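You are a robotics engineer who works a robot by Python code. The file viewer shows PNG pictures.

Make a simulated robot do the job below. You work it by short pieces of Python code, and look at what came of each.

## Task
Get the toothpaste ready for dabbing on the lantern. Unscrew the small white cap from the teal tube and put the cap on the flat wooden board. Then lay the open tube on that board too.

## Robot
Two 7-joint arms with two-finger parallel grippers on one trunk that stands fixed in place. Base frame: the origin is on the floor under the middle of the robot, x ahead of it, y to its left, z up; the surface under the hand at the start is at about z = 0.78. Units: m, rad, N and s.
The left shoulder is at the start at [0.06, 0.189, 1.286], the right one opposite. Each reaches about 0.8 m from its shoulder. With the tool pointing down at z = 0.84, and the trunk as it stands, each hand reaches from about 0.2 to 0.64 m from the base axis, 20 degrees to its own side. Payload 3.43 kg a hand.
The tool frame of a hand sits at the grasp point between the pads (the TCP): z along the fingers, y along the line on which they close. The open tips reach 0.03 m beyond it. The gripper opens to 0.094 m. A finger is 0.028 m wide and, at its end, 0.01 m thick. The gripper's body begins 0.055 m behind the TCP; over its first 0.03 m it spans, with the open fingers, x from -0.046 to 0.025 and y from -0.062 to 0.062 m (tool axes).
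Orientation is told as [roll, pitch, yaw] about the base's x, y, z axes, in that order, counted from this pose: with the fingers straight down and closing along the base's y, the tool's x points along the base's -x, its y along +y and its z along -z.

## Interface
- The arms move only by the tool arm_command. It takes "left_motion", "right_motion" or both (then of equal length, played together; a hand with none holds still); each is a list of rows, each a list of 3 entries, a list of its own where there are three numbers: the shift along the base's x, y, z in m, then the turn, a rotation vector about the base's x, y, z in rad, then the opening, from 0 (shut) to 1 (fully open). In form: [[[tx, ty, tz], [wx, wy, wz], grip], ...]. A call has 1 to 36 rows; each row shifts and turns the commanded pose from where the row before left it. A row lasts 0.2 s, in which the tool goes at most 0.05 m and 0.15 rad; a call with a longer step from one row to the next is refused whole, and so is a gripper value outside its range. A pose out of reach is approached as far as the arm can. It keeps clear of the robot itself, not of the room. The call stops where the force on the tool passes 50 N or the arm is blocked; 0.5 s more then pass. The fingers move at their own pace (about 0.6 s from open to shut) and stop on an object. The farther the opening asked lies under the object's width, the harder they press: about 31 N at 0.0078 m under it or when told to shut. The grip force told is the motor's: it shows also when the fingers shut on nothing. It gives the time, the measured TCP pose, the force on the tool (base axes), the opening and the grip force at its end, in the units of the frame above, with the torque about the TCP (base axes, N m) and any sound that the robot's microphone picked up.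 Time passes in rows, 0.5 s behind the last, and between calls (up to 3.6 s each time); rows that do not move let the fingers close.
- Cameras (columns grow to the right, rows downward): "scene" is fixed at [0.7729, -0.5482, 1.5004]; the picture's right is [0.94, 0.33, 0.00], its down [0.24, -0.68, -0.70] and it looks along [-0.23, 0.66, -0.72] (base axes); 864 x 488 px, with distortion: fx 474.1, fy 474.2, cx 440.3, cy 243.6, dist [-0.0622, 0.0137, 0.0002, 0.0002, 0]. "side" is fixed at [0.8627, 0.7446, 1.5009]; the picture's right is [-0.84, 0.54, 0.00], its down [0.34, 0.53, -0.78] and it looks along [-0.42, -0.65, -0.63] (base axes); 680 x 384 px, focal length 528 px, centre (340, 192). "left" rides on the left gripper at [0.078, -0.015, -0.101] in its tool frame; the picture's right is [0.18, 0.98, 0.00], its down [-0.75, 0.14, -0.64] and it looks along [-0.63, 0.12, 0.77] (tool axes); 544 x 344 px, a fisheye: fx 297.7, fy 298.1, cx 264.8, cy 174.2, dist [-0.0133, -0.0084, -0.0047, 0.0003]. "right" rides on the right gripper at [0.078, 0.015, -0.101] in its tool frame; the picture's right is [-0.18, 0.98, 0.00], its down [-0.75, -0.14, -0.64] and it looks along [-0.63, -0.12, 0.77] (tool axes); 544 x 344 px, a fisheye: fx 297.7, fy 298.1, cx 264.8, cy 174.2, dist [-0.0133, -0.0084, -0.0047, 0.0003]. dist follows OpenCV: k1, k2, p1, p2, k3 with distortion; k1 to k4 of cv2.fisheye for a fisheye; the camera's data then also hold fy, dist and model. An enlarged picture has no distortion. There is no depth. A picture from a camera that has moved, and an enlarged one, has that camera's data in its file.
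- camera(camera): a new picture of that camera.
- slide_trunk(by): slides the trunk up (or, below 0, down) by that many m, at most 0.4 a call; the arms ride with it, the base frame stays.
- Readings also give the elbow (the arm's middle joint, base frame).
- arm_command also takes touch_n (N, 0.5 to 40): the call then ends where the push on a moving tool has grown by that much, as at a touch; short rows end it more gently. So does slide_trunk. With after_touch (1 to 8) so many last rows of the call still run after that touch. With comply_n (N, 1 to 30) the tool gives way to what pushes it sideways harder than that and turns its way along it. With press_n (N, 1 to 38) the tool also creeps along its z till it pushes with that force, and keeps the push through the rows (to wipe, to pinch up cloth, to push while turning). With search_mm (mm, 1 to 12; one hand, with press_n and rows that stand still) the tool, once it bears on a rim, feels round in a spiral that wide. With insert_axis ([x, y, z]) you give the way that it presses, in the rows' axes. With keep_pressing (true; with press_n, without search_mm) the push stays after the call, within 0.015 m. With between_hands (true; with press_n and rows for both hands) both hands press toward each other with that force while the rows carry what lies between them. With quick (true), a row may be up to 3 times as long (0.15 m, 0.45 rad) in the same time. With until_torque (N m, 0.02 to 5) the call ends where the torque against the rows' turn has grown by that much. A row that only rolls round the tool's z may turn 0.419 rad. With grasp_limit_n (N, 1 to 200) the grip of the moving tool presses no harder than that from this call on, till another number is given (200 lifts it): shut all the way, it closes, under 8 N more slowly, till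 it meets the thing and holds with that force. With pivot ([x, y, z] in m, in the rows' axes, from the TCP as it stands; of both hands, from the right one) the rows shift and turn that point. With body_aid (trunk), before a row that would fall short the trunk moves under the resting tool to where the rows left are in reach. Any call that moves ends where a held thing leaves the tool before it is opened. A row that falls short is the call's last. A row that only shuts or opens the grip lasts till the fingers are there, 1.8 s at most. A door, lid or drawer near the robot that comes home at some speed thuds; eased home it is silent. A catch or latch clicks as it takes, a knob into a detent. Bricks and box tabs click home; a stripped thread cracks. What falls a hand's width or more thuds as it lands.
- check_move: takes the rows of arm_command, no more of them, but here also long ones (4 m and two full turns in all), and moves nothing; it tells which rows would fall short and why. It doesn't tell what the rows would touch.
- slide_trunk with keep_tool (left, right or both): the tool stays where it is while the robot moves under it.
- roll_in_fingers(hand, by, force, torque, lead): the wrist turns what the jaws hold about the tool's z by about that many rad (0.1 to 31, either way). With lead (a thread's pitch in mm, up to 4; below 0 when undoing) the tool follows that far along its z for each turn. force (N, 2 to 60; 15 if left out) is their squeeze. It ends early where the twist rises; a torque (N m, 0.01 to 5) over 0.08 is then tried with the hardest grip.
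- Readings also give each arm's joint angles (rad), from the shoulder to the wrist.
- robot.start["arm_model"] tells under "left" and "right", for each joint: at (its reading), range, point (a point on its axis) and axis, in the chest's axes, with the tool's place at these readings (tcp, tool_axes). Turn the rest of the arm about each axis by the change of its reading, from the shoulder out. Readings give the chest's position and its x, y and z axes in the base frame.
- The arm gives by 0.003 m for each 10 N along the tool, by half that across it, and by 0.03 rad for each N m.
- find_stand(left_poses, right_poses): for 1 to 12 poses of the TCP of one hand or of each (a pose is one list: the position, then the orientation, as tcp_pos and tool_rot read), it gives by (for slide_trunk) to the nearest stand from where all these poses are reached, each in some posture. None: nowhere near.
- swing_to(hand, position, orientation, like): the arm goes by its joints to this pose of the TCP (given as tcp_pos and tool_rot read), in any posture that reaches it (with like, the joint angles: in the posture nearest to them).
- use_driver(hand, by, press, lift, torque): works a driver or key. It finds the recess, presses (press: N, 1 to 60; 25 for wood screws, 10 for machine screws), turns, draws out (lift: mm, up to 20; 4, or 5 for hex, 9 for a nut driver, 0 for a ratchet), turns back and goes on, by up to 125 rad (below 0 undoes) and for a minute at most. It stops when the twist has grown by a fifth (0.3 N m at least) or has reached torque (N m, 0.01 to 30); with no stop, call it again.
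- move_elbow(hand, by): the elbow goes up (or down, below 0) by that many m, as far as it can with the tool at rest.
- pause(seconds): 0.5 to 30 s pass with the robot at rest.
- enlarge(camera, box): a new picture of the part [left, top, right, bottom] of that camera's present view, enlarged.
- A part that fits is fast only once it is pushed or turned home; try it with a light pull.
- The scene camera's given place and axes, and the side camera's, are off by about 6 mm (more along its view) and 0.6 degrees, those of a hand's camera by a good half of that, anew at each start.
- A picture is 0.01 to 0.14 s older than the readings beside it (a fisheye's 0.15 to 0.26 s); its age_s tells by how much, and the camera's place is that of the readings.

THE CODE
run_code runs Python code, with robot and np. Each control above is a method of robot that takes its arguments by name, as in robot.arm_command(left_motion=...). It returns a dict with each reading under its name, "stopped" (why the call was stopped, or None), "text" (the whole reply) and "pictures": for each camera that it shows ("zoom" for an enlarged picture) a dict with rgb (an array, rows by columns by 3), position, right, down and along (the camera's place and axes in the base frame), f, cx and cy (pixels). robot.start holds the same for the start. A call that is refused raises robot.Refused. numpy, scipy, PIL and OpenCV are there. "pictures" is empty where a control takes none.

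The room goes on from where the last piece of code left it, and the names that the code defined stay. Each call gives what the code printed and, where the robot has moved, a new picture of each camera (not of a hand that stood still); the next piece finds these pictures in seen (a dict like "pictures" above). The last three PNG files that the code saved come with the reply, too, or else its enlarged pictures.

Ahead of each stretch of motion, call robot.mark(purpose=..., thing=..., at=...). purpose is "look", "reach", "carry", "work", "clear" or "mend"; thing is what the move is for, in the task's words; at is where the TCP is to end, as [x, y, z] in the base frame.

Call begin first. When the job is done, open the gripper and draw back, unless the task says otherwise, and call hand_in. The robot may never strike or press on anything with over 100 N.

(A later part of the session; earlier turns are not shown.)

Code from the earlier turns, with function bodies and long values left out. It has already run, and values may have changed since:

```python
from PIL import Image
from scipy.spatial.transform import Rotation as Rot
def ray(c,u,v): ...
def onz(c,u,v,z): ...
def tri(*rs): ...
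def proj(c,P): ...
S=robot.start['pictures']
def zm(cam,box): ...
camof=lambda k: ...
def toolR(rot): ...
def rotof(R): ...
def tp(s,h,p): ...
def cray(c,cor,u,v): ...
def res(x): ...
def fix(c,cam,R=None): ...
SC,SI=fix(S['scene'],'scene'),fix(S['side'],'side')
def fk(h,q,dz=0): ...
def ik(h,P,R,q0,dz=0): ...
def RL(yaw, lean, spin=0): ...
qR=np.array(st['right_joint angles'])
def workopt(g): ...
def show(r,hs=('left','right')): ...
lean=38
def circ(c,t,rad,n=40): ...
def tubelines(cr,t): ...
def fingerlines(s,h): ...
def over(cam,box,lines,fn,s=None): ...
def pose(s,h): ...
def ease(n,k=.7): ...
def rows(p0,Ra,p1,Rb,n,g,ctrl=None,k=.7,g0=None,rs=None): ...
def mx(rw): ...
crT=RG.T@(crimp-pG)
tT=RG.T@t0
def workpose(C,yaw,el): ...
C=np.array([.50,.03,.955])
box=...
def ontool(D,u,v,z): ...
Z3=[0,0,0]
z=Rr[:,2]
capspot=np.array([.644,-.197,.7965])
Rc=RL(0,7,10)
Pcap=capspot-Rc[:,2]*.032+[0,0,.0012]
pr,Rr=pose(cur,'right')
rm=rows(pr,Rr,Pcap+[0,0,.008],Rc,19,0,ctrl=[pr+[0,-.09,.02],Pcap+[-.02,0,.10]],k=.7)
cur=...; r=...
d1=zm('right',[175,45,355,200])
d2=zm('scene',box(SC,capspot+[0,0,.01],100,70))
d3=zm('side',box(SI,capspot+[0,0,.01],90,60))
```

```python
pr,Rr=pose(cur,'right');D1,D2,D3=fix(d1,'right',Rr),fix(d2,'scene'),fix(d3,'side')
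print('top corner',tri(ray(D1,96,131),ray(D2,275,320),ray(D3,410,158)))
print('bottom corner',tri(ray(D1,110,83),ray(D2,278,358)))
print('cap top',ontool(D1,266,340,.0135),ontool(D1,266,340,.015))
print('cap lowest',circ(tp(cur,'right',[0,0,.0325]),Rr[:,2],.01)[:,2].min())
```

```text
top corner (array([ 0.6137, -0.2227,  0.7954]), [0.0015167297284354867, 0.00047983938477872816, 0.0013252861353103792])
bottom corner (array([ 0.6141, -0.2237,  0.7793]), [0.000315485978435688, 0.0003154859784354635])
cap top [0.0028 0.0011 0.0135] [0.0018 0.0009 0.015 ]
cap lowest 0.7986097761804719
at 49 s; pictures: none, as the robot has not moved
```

```python
park=np.array([.50,-.33,.93]);Rpark=RL(-5,10,5)
rm=rows(pr,Rr,park,Rpark,10,.45,ctrl=[pr+[-.012,0,.09],pr+[-.06,-.03,.11]])
ck=robot.check_move(right_motion=rm)['text'];print(mx(rm),ck)
if 'every row is in reach' in ck:
    robot.mark(purpose='clear',thing='small white cap',at=park.tolist())
    r=robot.arm_command(right_motion=[[Z3,Z3,.3],[Z3,Z3,.42]]+rm);show(r);cur=r
p,R=pose(cur,'left')
Rp=RL(-46,lean);Pp=np.array([.692,-.157,0])-Rp[:,2]*.03;Pp[2]=.832
lm=rows(p,R,Pp+[0,0,.008],Rp,15,0,ctrl=[Pp+[-.04,.04,.13]]);print(mx(lm),robot.check_move(left_motion=lm+[[[0,0,-.012],Z3,0]])['text'])
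pp,RR=p.copy(),R.copy();q=np.array(cur['left_joint angles'])
for a in lm:
    pp=pp+a[0];RR=Rot.from_rotvec(a[1]).as_matrix()@RR;q,e1,e2=ik('left',pp,RR,q,-.203)
    print(pp.round(3),'cam',(pp+RR@[.10,-.015,-.115]).round(3),'crimp',(pp+RR@crT).round(3),'wrist',(pp-RR[:,2]*.205).round(2),q,e1)
d2=zm('scene',box(SC,capspot+[.03,.03,.01],140,100))
```

```text
(np.float64(0.03366262558819856), np.float64(0.024562217482180456)) every row is in reach
t 52.7 stopped None
left tcp_pos=[0.5103, 0.0744, 0.9389] tool_rot=[-0.027, -1.463, -1.766] force=[0.1, -0.1, 0.3] ft_torque=[-0.01, -0.02, 0.01] finger_gap=0.0265 grip_force=6.8 joint angles=[0.171, 1.239, -0.016, 1.278, -1.955, -1.712, 0.592]
right tcp_pos=[0.4994, -0.33, 0.9299] tool_rot=[-0.008, -0.173, 0.001] force=[0.2, 0.6, 1.0] ft_torque=[0.0, -0.03, 0.06] finger_gap=0.0429 grip_force=0.1 joint angles=[0.335, 0.417, 0.478, 1.466, 0.086, 0.613, -0.403]
(np.float64(0.028609375654531855), np.float64(0.11241856661797607)) every row is in reach
[0.518 0.064 0.94 ] cam [0.526 0.192 0.856] crimp [0.519 0.078 0.881] wrist [0.56 0.26 0.97] [ 0.15  1.23 -0.02  1.28 -1.93 -1.67  0.62] 0.0
[0.529 0.049 0.942] cam [0.531 0.18  0.862] crimp [0.529 0.065 0.883] wrist [0.56 0.25 0.97] [ 0.12  1.21 -0.02  1.29 -1.89 -1.61  0.67] 0.0
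[0.543 0.03  0.942] cam [0.537 0.164 0.869] crimp [0.541 0.049 0.885] wrist [0.56 0.23 0.98] [ 0.08  1.19 -0.03  1.29 -1.85 -1.52  0.72] 0.0
[0.559 0.008 0.942] cam [0.543 0.145 0.877] crimp [0.555 0.03  0.886] wrist [0.57 0.21 1.  ] [ 0.03  1.18 -0.04  1.3  -1.8  -1.42  0.78] 0.0
[ 0.576 -0.015  0.94 ] cam [0.549 0.125 0.884] crimp [0.569 0.01  0.886] wrist [0.57 0.18 1.01] [-0.02  1.17 -0.05  1.29 -1.76 -1.3   0.85] 0.0
[ 0.593 -0.038  0.936] cam [0.554 0.103 0.89 ] crimp [ 0.583 -0.009  0.883] wrist [0.57 0.15 1.02] [-0.07  1.16 -0.06  1.28 -1.74 -1.17  0.93] 0.0
[ 0.609 -0.059  0.93 ] cam [0.558 0.081 0.895] crimp [ 0.596 -0.028  0.879] wrist [0.58 0.12 1.02] [-0.13  1.17 -0.07  1.25 -1.73 -1.04  1.03] 0.0
[ 0.624 -0.079  0.921] cam [0.561 0.058 0.897] crimp [ 0.607 -0.045  0.873] wrist [0.58 0.09 1.03] [-0.19  1.19 -0.09  1.21 -1.74 -0.9   1.13] 0.0
[ 0.638 -0.096  0.91 ] cam [0.563 0.037 0.897] crimp [ 0.617 -0.061  0.865] wrist [0.58 0.06 1.03] [-0.24  1.22 -0.11  1.16 -1.79 -0.78  1.27] 0.0
[ 0.65  -0.11   0.897] cam [0.564 0.017 0.894] crimp [ 0.625 -0.074  0.855] wrist [0.58 0.03 1.03] [-0.29  1.27 -0.13  1.09 -1.88 -0.66  1.44] 0.0
[ 0.659 -0.122  0.884] cam [ 0.564 -0.002  0.89 ] crimp [ 0.632 -0.085  0.844] wrist [0.59 0.01 1.02] [-0.33  1.33 -0.16  1.02 -2.03 -0.58  1.64] 0.0
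[ 0.667 -0.131  0.87 ] cam [ 0.565 -0.018  0.884] crimp [ 0.636 -0.094  0.833] wrist [ 0.59 -0.01  1.02] [-0.36  1.4  -0.18  0.93 -2.22 -0.52  1.89] 0.0
[ 0.673 -0.137  0.857] cam [ 0.565 -0.031  0.878] crimp [ 0.64  -0.1    0.822] wrist [ 0.59 -0.03  1.01] [-0.39  1.47 -0.2   0.83 -2.42 -0.51  2.13] 0.0
[ 0.677 -0.141  0.847] cam [ 0.565 -0.04   0.873] crimp [ 0.642 -0.104  0.814] wrist [ 0.59 -0.04  1.01] [-0.41  1.53 -0.22  0.72 -2.6  -0.53  2.34] 0.0
[ 0.679 -0.144  0.84 ] cam [ 0.564 -0.047  0.869] crimp [ 0.643 -0.107  0.808] wrist [ 0.59 -0.05  1.  ] [-0.43  1.59 -0.23  0.63 -2.71 -0.57  2.47] 0.0
at 53 s; pictures: scene, right, side, 081_zoom.png
```

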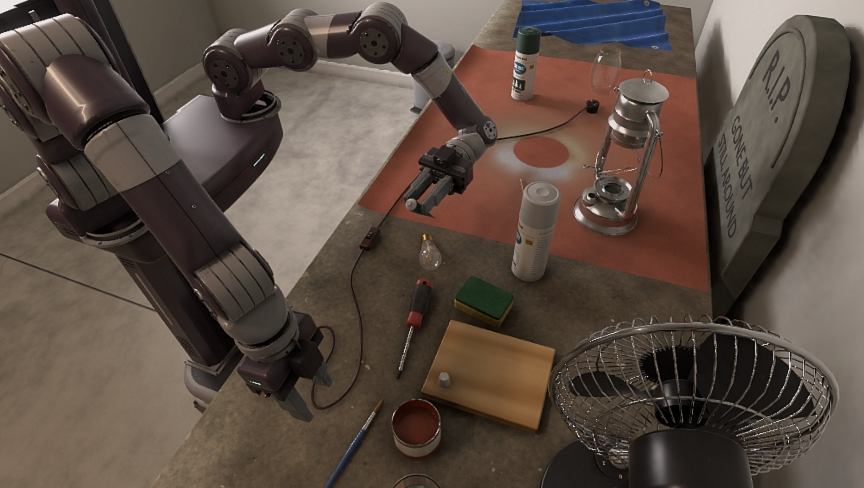

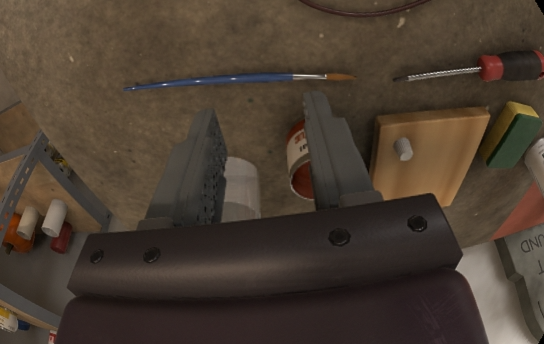

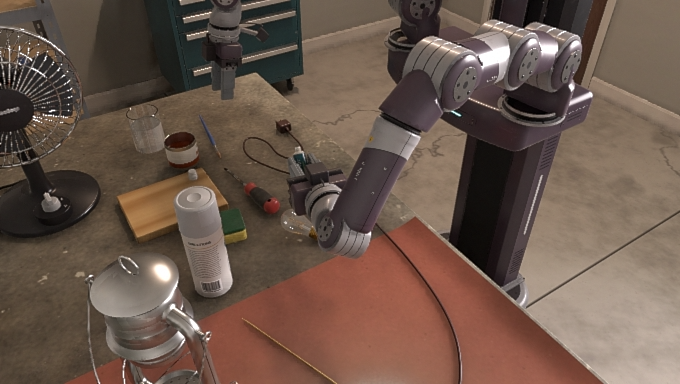

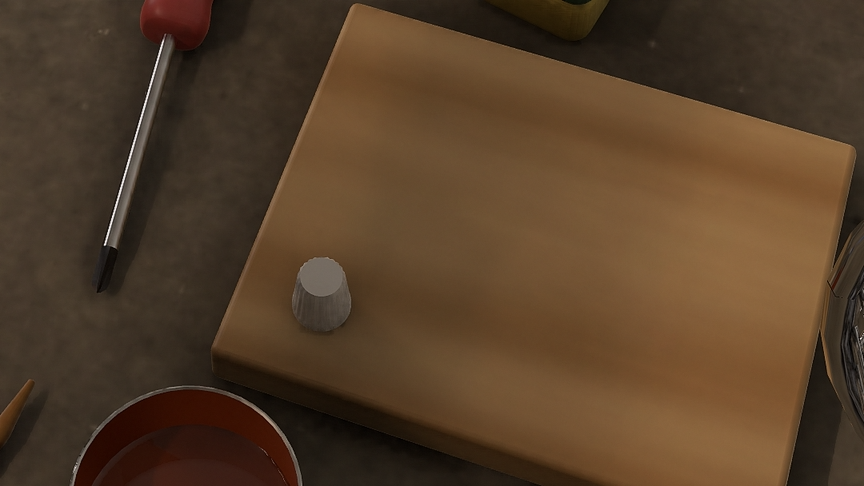

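```python
robot.mark(purpose='carry',thing='open teal tube',at=Pp.tolist())
lm=rows(p,R,Pp+[0,0,.011],Rp,15,0,ctrl=[Pp+[-.04,.04,.13]])
r=robot.arm_command(left_motion=lm);show(r,['left']);cur=r
if r['stopped'] is None and np.linalg.norm(pose(r,'left')[0]-Pp-[0,0,.011])<.006:
    h=pose(r,'left')[0][2]-.829;n=int(np.ceil(h/.0015))
    r=robot.arm_command(left_motion=[[[0,0,-h/n],Z3,0]]*n,touch_n=2);print(r['text']);cur=r
p,R=pose(cur,'left');print('crimp',p+R@crT,'shoulder',p+R@(crT+tT*.086))
L=tubelines(p+R@crT,R@tT)
c1=over('left',[160,20,400,220],L,'a.png');c2=over('scene',box(SC,[.68,-.15,.81],130,90),L,'b.png');c3=over('right',[380,70,520,200],[],'c.png')
```

```text
t 56.4 stopped None
left tcp_pos=[0.6806, -0.1457, 0.8418] tool_rot=[0.001, -0.661, -0.802] force=[0.6, 1.2, -0.2] ft_torque=[0.04, 0.03, 0.02] finger_gap=0.0265 grip_force=7.0 joint angles=[-0.428, 1.59, -0.23, 0.623, -2.71, -0.574, 2.471]
time: 58.5
left_tcp_pos: [0.6818, -0.1438, 0.8346]
left_tool_rot: [0.001, -0.661, -0.802]
left_force: [-0.5, -1.4, 0.4]
left_ft_torque: [-0.03, -0.02, -0.02]
left_finger_gap: 0.0265
left_grip_force: 6.7
left_joint angles: [-0.426, 1.611, -0.227, 0.597, -2.709, -0.574, 2.468]
left_elbow: [0.3518, 0.0551, 1.0733]
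right_tcp_pos: [0.498, -0.3312, 0.9303]
right_tool_rot: [-0.01, -0.171, 0.001]
right_force: [0.1, -0.2, 0.4]
right_ft_torque: [0.01, 0.02, -0.01]
right_finger_gap: 0.0429
right_grip_force: 0.0
right_joint angles: [0.333, 0.417, 0.476, 1.466, 0.082, 0.614, -0.398]
right_elbow: [0.259, -0.258, 1.3015]
left joints allow a turn about the tool's z of: [5.585, -0.524]
trunk travel left (down, up): [-0.656, 0.334]
chest position: [0.0029, -0.0007, 1.0839]
chest axes: [[1.0, 0.0, -0.0023], [0.0, 1.0, 0.0012], [0.0023, -0.0012, 1.0]]
stopped in row 8 (left hand): the force on the tool changed by as much as was asked; the commanded pose now lies on the row's line, as far along as the tool got
crimp [ 0.6454 -0.1071  0.8026] shoulder [ 0.705  -0.1685  0.8111]
at 58 s; pictures: scene, left, side, a.png, b.png, c.png
```

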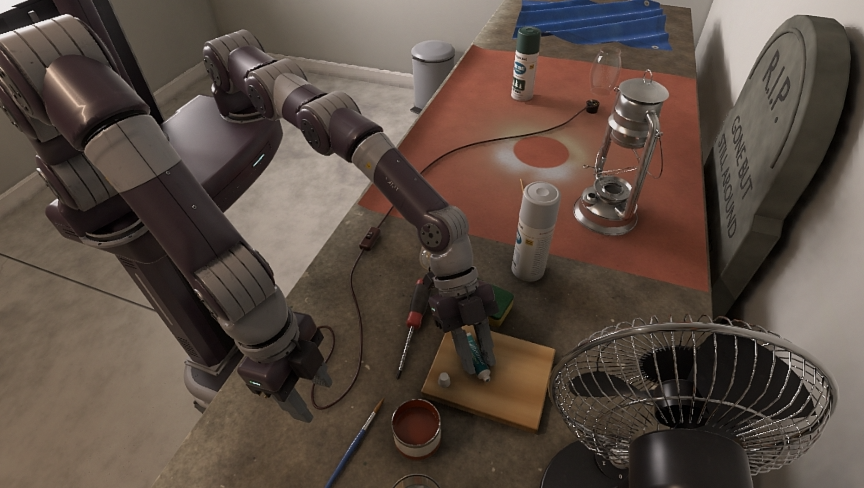

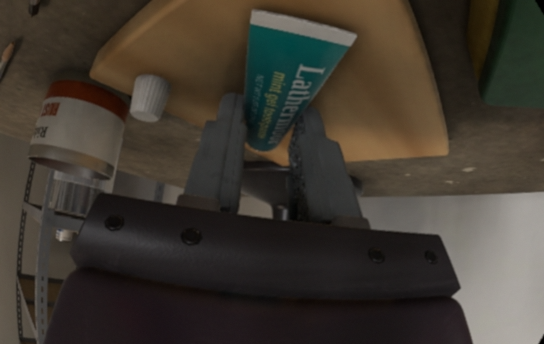

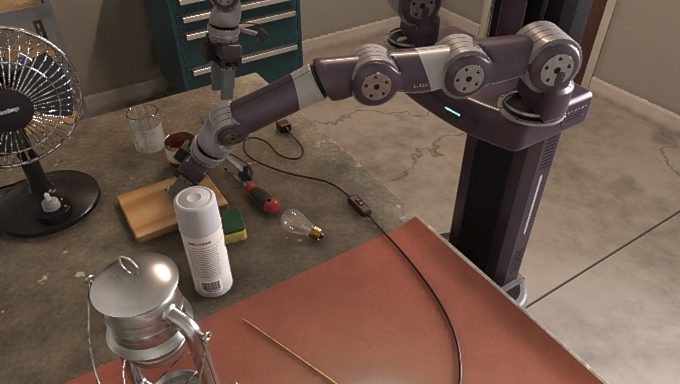

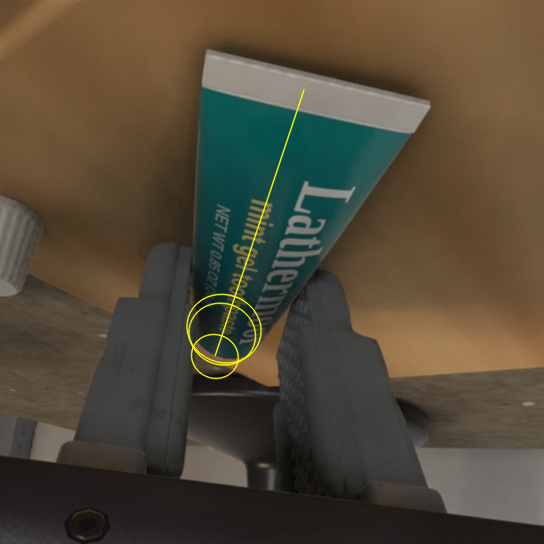

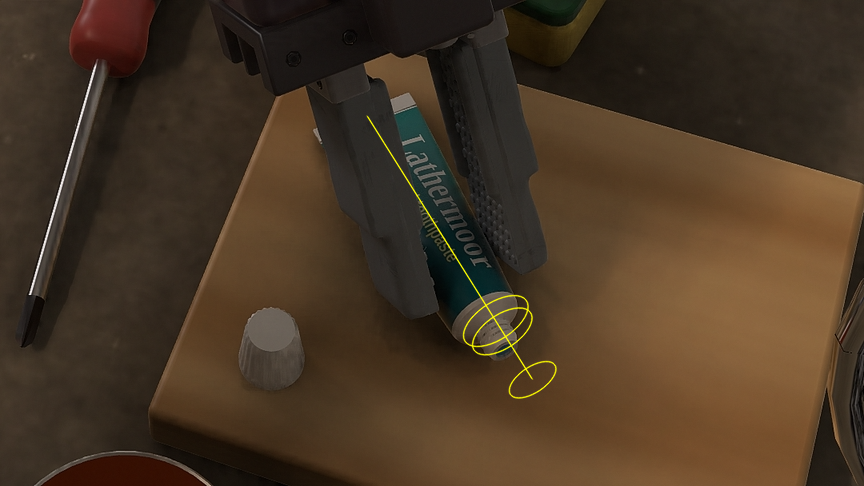

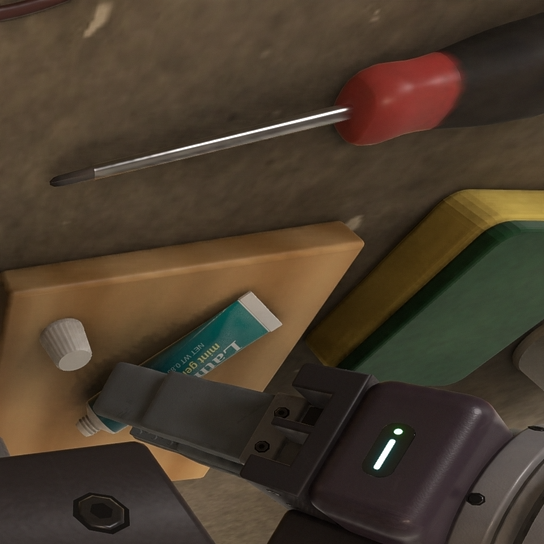

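```python
parkL=np.array([.54,.0,.96]);RpL=RL(-58,lean+4)
lm=rows(p,R,parkL,RpL,10,.42,ctrl=[p+[-.025,.025,.07]])
for a in lm[4:]: a[2]=1.0
ck=robot.check_move(left_motion=lm)['text'];print(mx(lm),ck)
if 'every row is in reach' in ck:
    robot.mark(purpose='clear',thing='open teal tube',at=parkL.tolist())
    r=robot.arm_command(left_motion=[[Z3,Z3,.36],[Z3,Z3,.42],[Z3,Z3,.42]]+lm);print(r['text']);cur=r
d2=zm('scene',box(SC,[.70,-.15,.80],170,120));Image.fromarray(d2['rgb']).save('a.png')
s2=robot.camera(camera='scene')['pictures']['scene']['rgb'];s3=robot.camera(camera='side')['pictures']['side']['rgb']
Image.fromarray(np.clip(np.abs(s2.astype(int)-S['scene']['rgb'])*3,0,255).astype('uint8')).save('b.png')
Image.fromarray(np.clip(np.abs(s3.astype(int)-S['side']['rgb'])*3,0,255).astype('uint8')).save('c.png')
```

```text
(np.float64(0.035091942580664046), np.float64(0.029773234899973022)) every row is in reach
time: 62.6
left_tcp_pos: [0.5376, 0.0029, 0.96]
left_tool_rot: [0.001, -0.733, -1.012]
left_force: [0.1, 0.2, 0.5]
left_ft_torque: [0.03, -0.01, 0.0]
left_finger_gap: 0.0941
left_grip_force: 0.1
left_joint angles: [-0.173, 0.59, 0.147, 1.773, -1.726, -0.529, 1.058]
left_elbow: [0.2766, 0.1538, 1.3089]
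right_tcp_pos: [0.498, -0.3308, 0.9304]
right_tool_rot: [-0.01, -0.171, 0.001]
right_force: [-1.1, -0.3, 0.1]
right_ft_torque: [0.01, 0.02, 0.02]
right_finger_gap: 0.0429
right_grip_force: 0.2
right_joint angles: [0.333, 0.419, 0.476, 1.464, 0.082, 0.614, -0.398]
right_elbow: [0.2576, -0.2552, 1.3032]
left joints allow a turn about the tool's z of: [4.712, -1.92]
trunk travel left (down, up): [-0.656, 0.334]
chest position: [0.0016, -0.0013, 1.0836]
chest axes: [[1.0, 0.0, -0.002], [0.0, 1.0, 0.0007], [0.002, -0.0007, 1.0]]
at 63 s; pictures: scene, left, side, a.png, b.png, c.png
```

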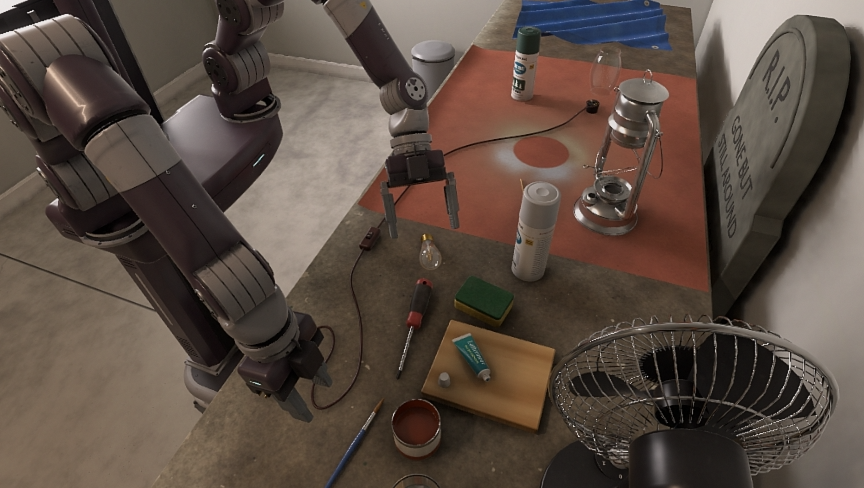

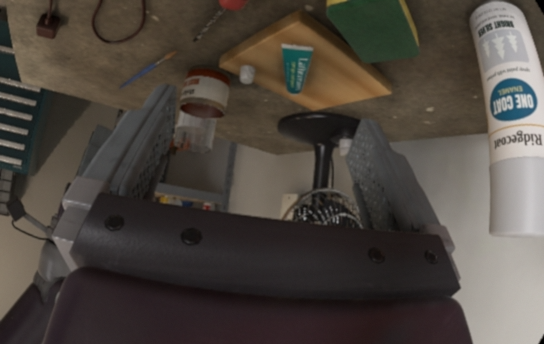

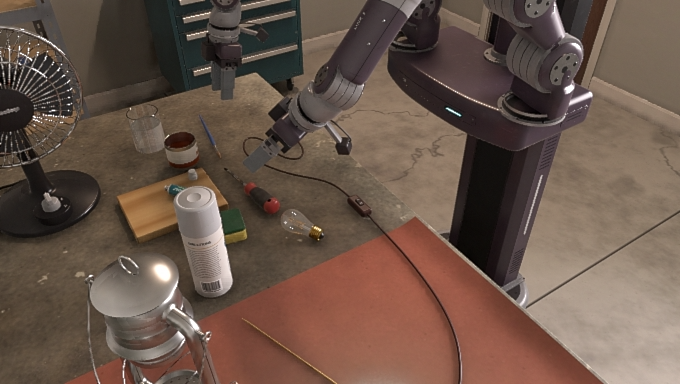

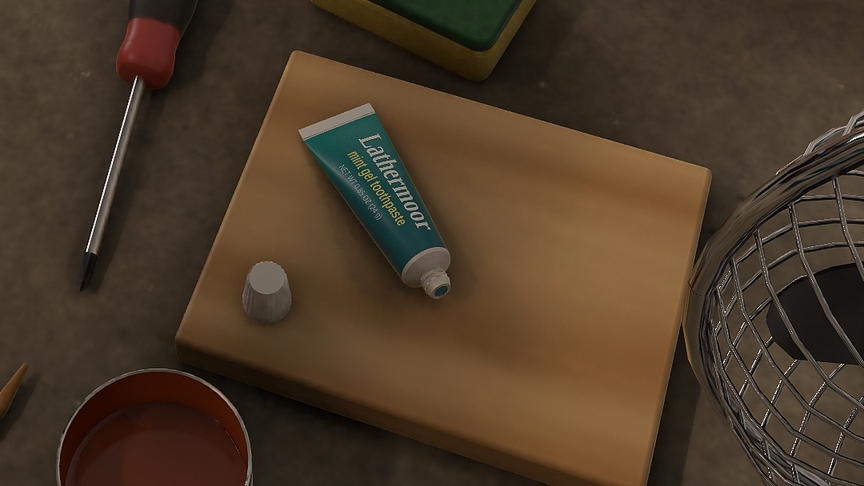

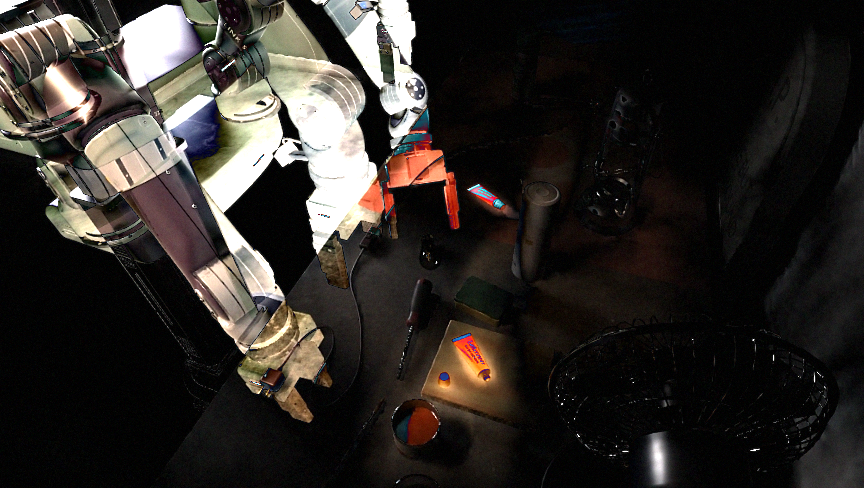

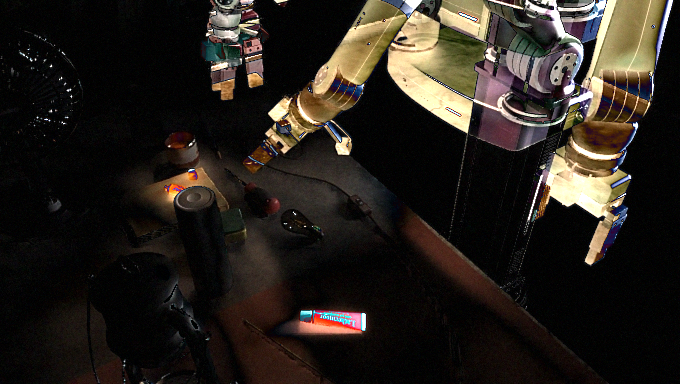

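Request:
hand_in()

```text
Handed in.
```

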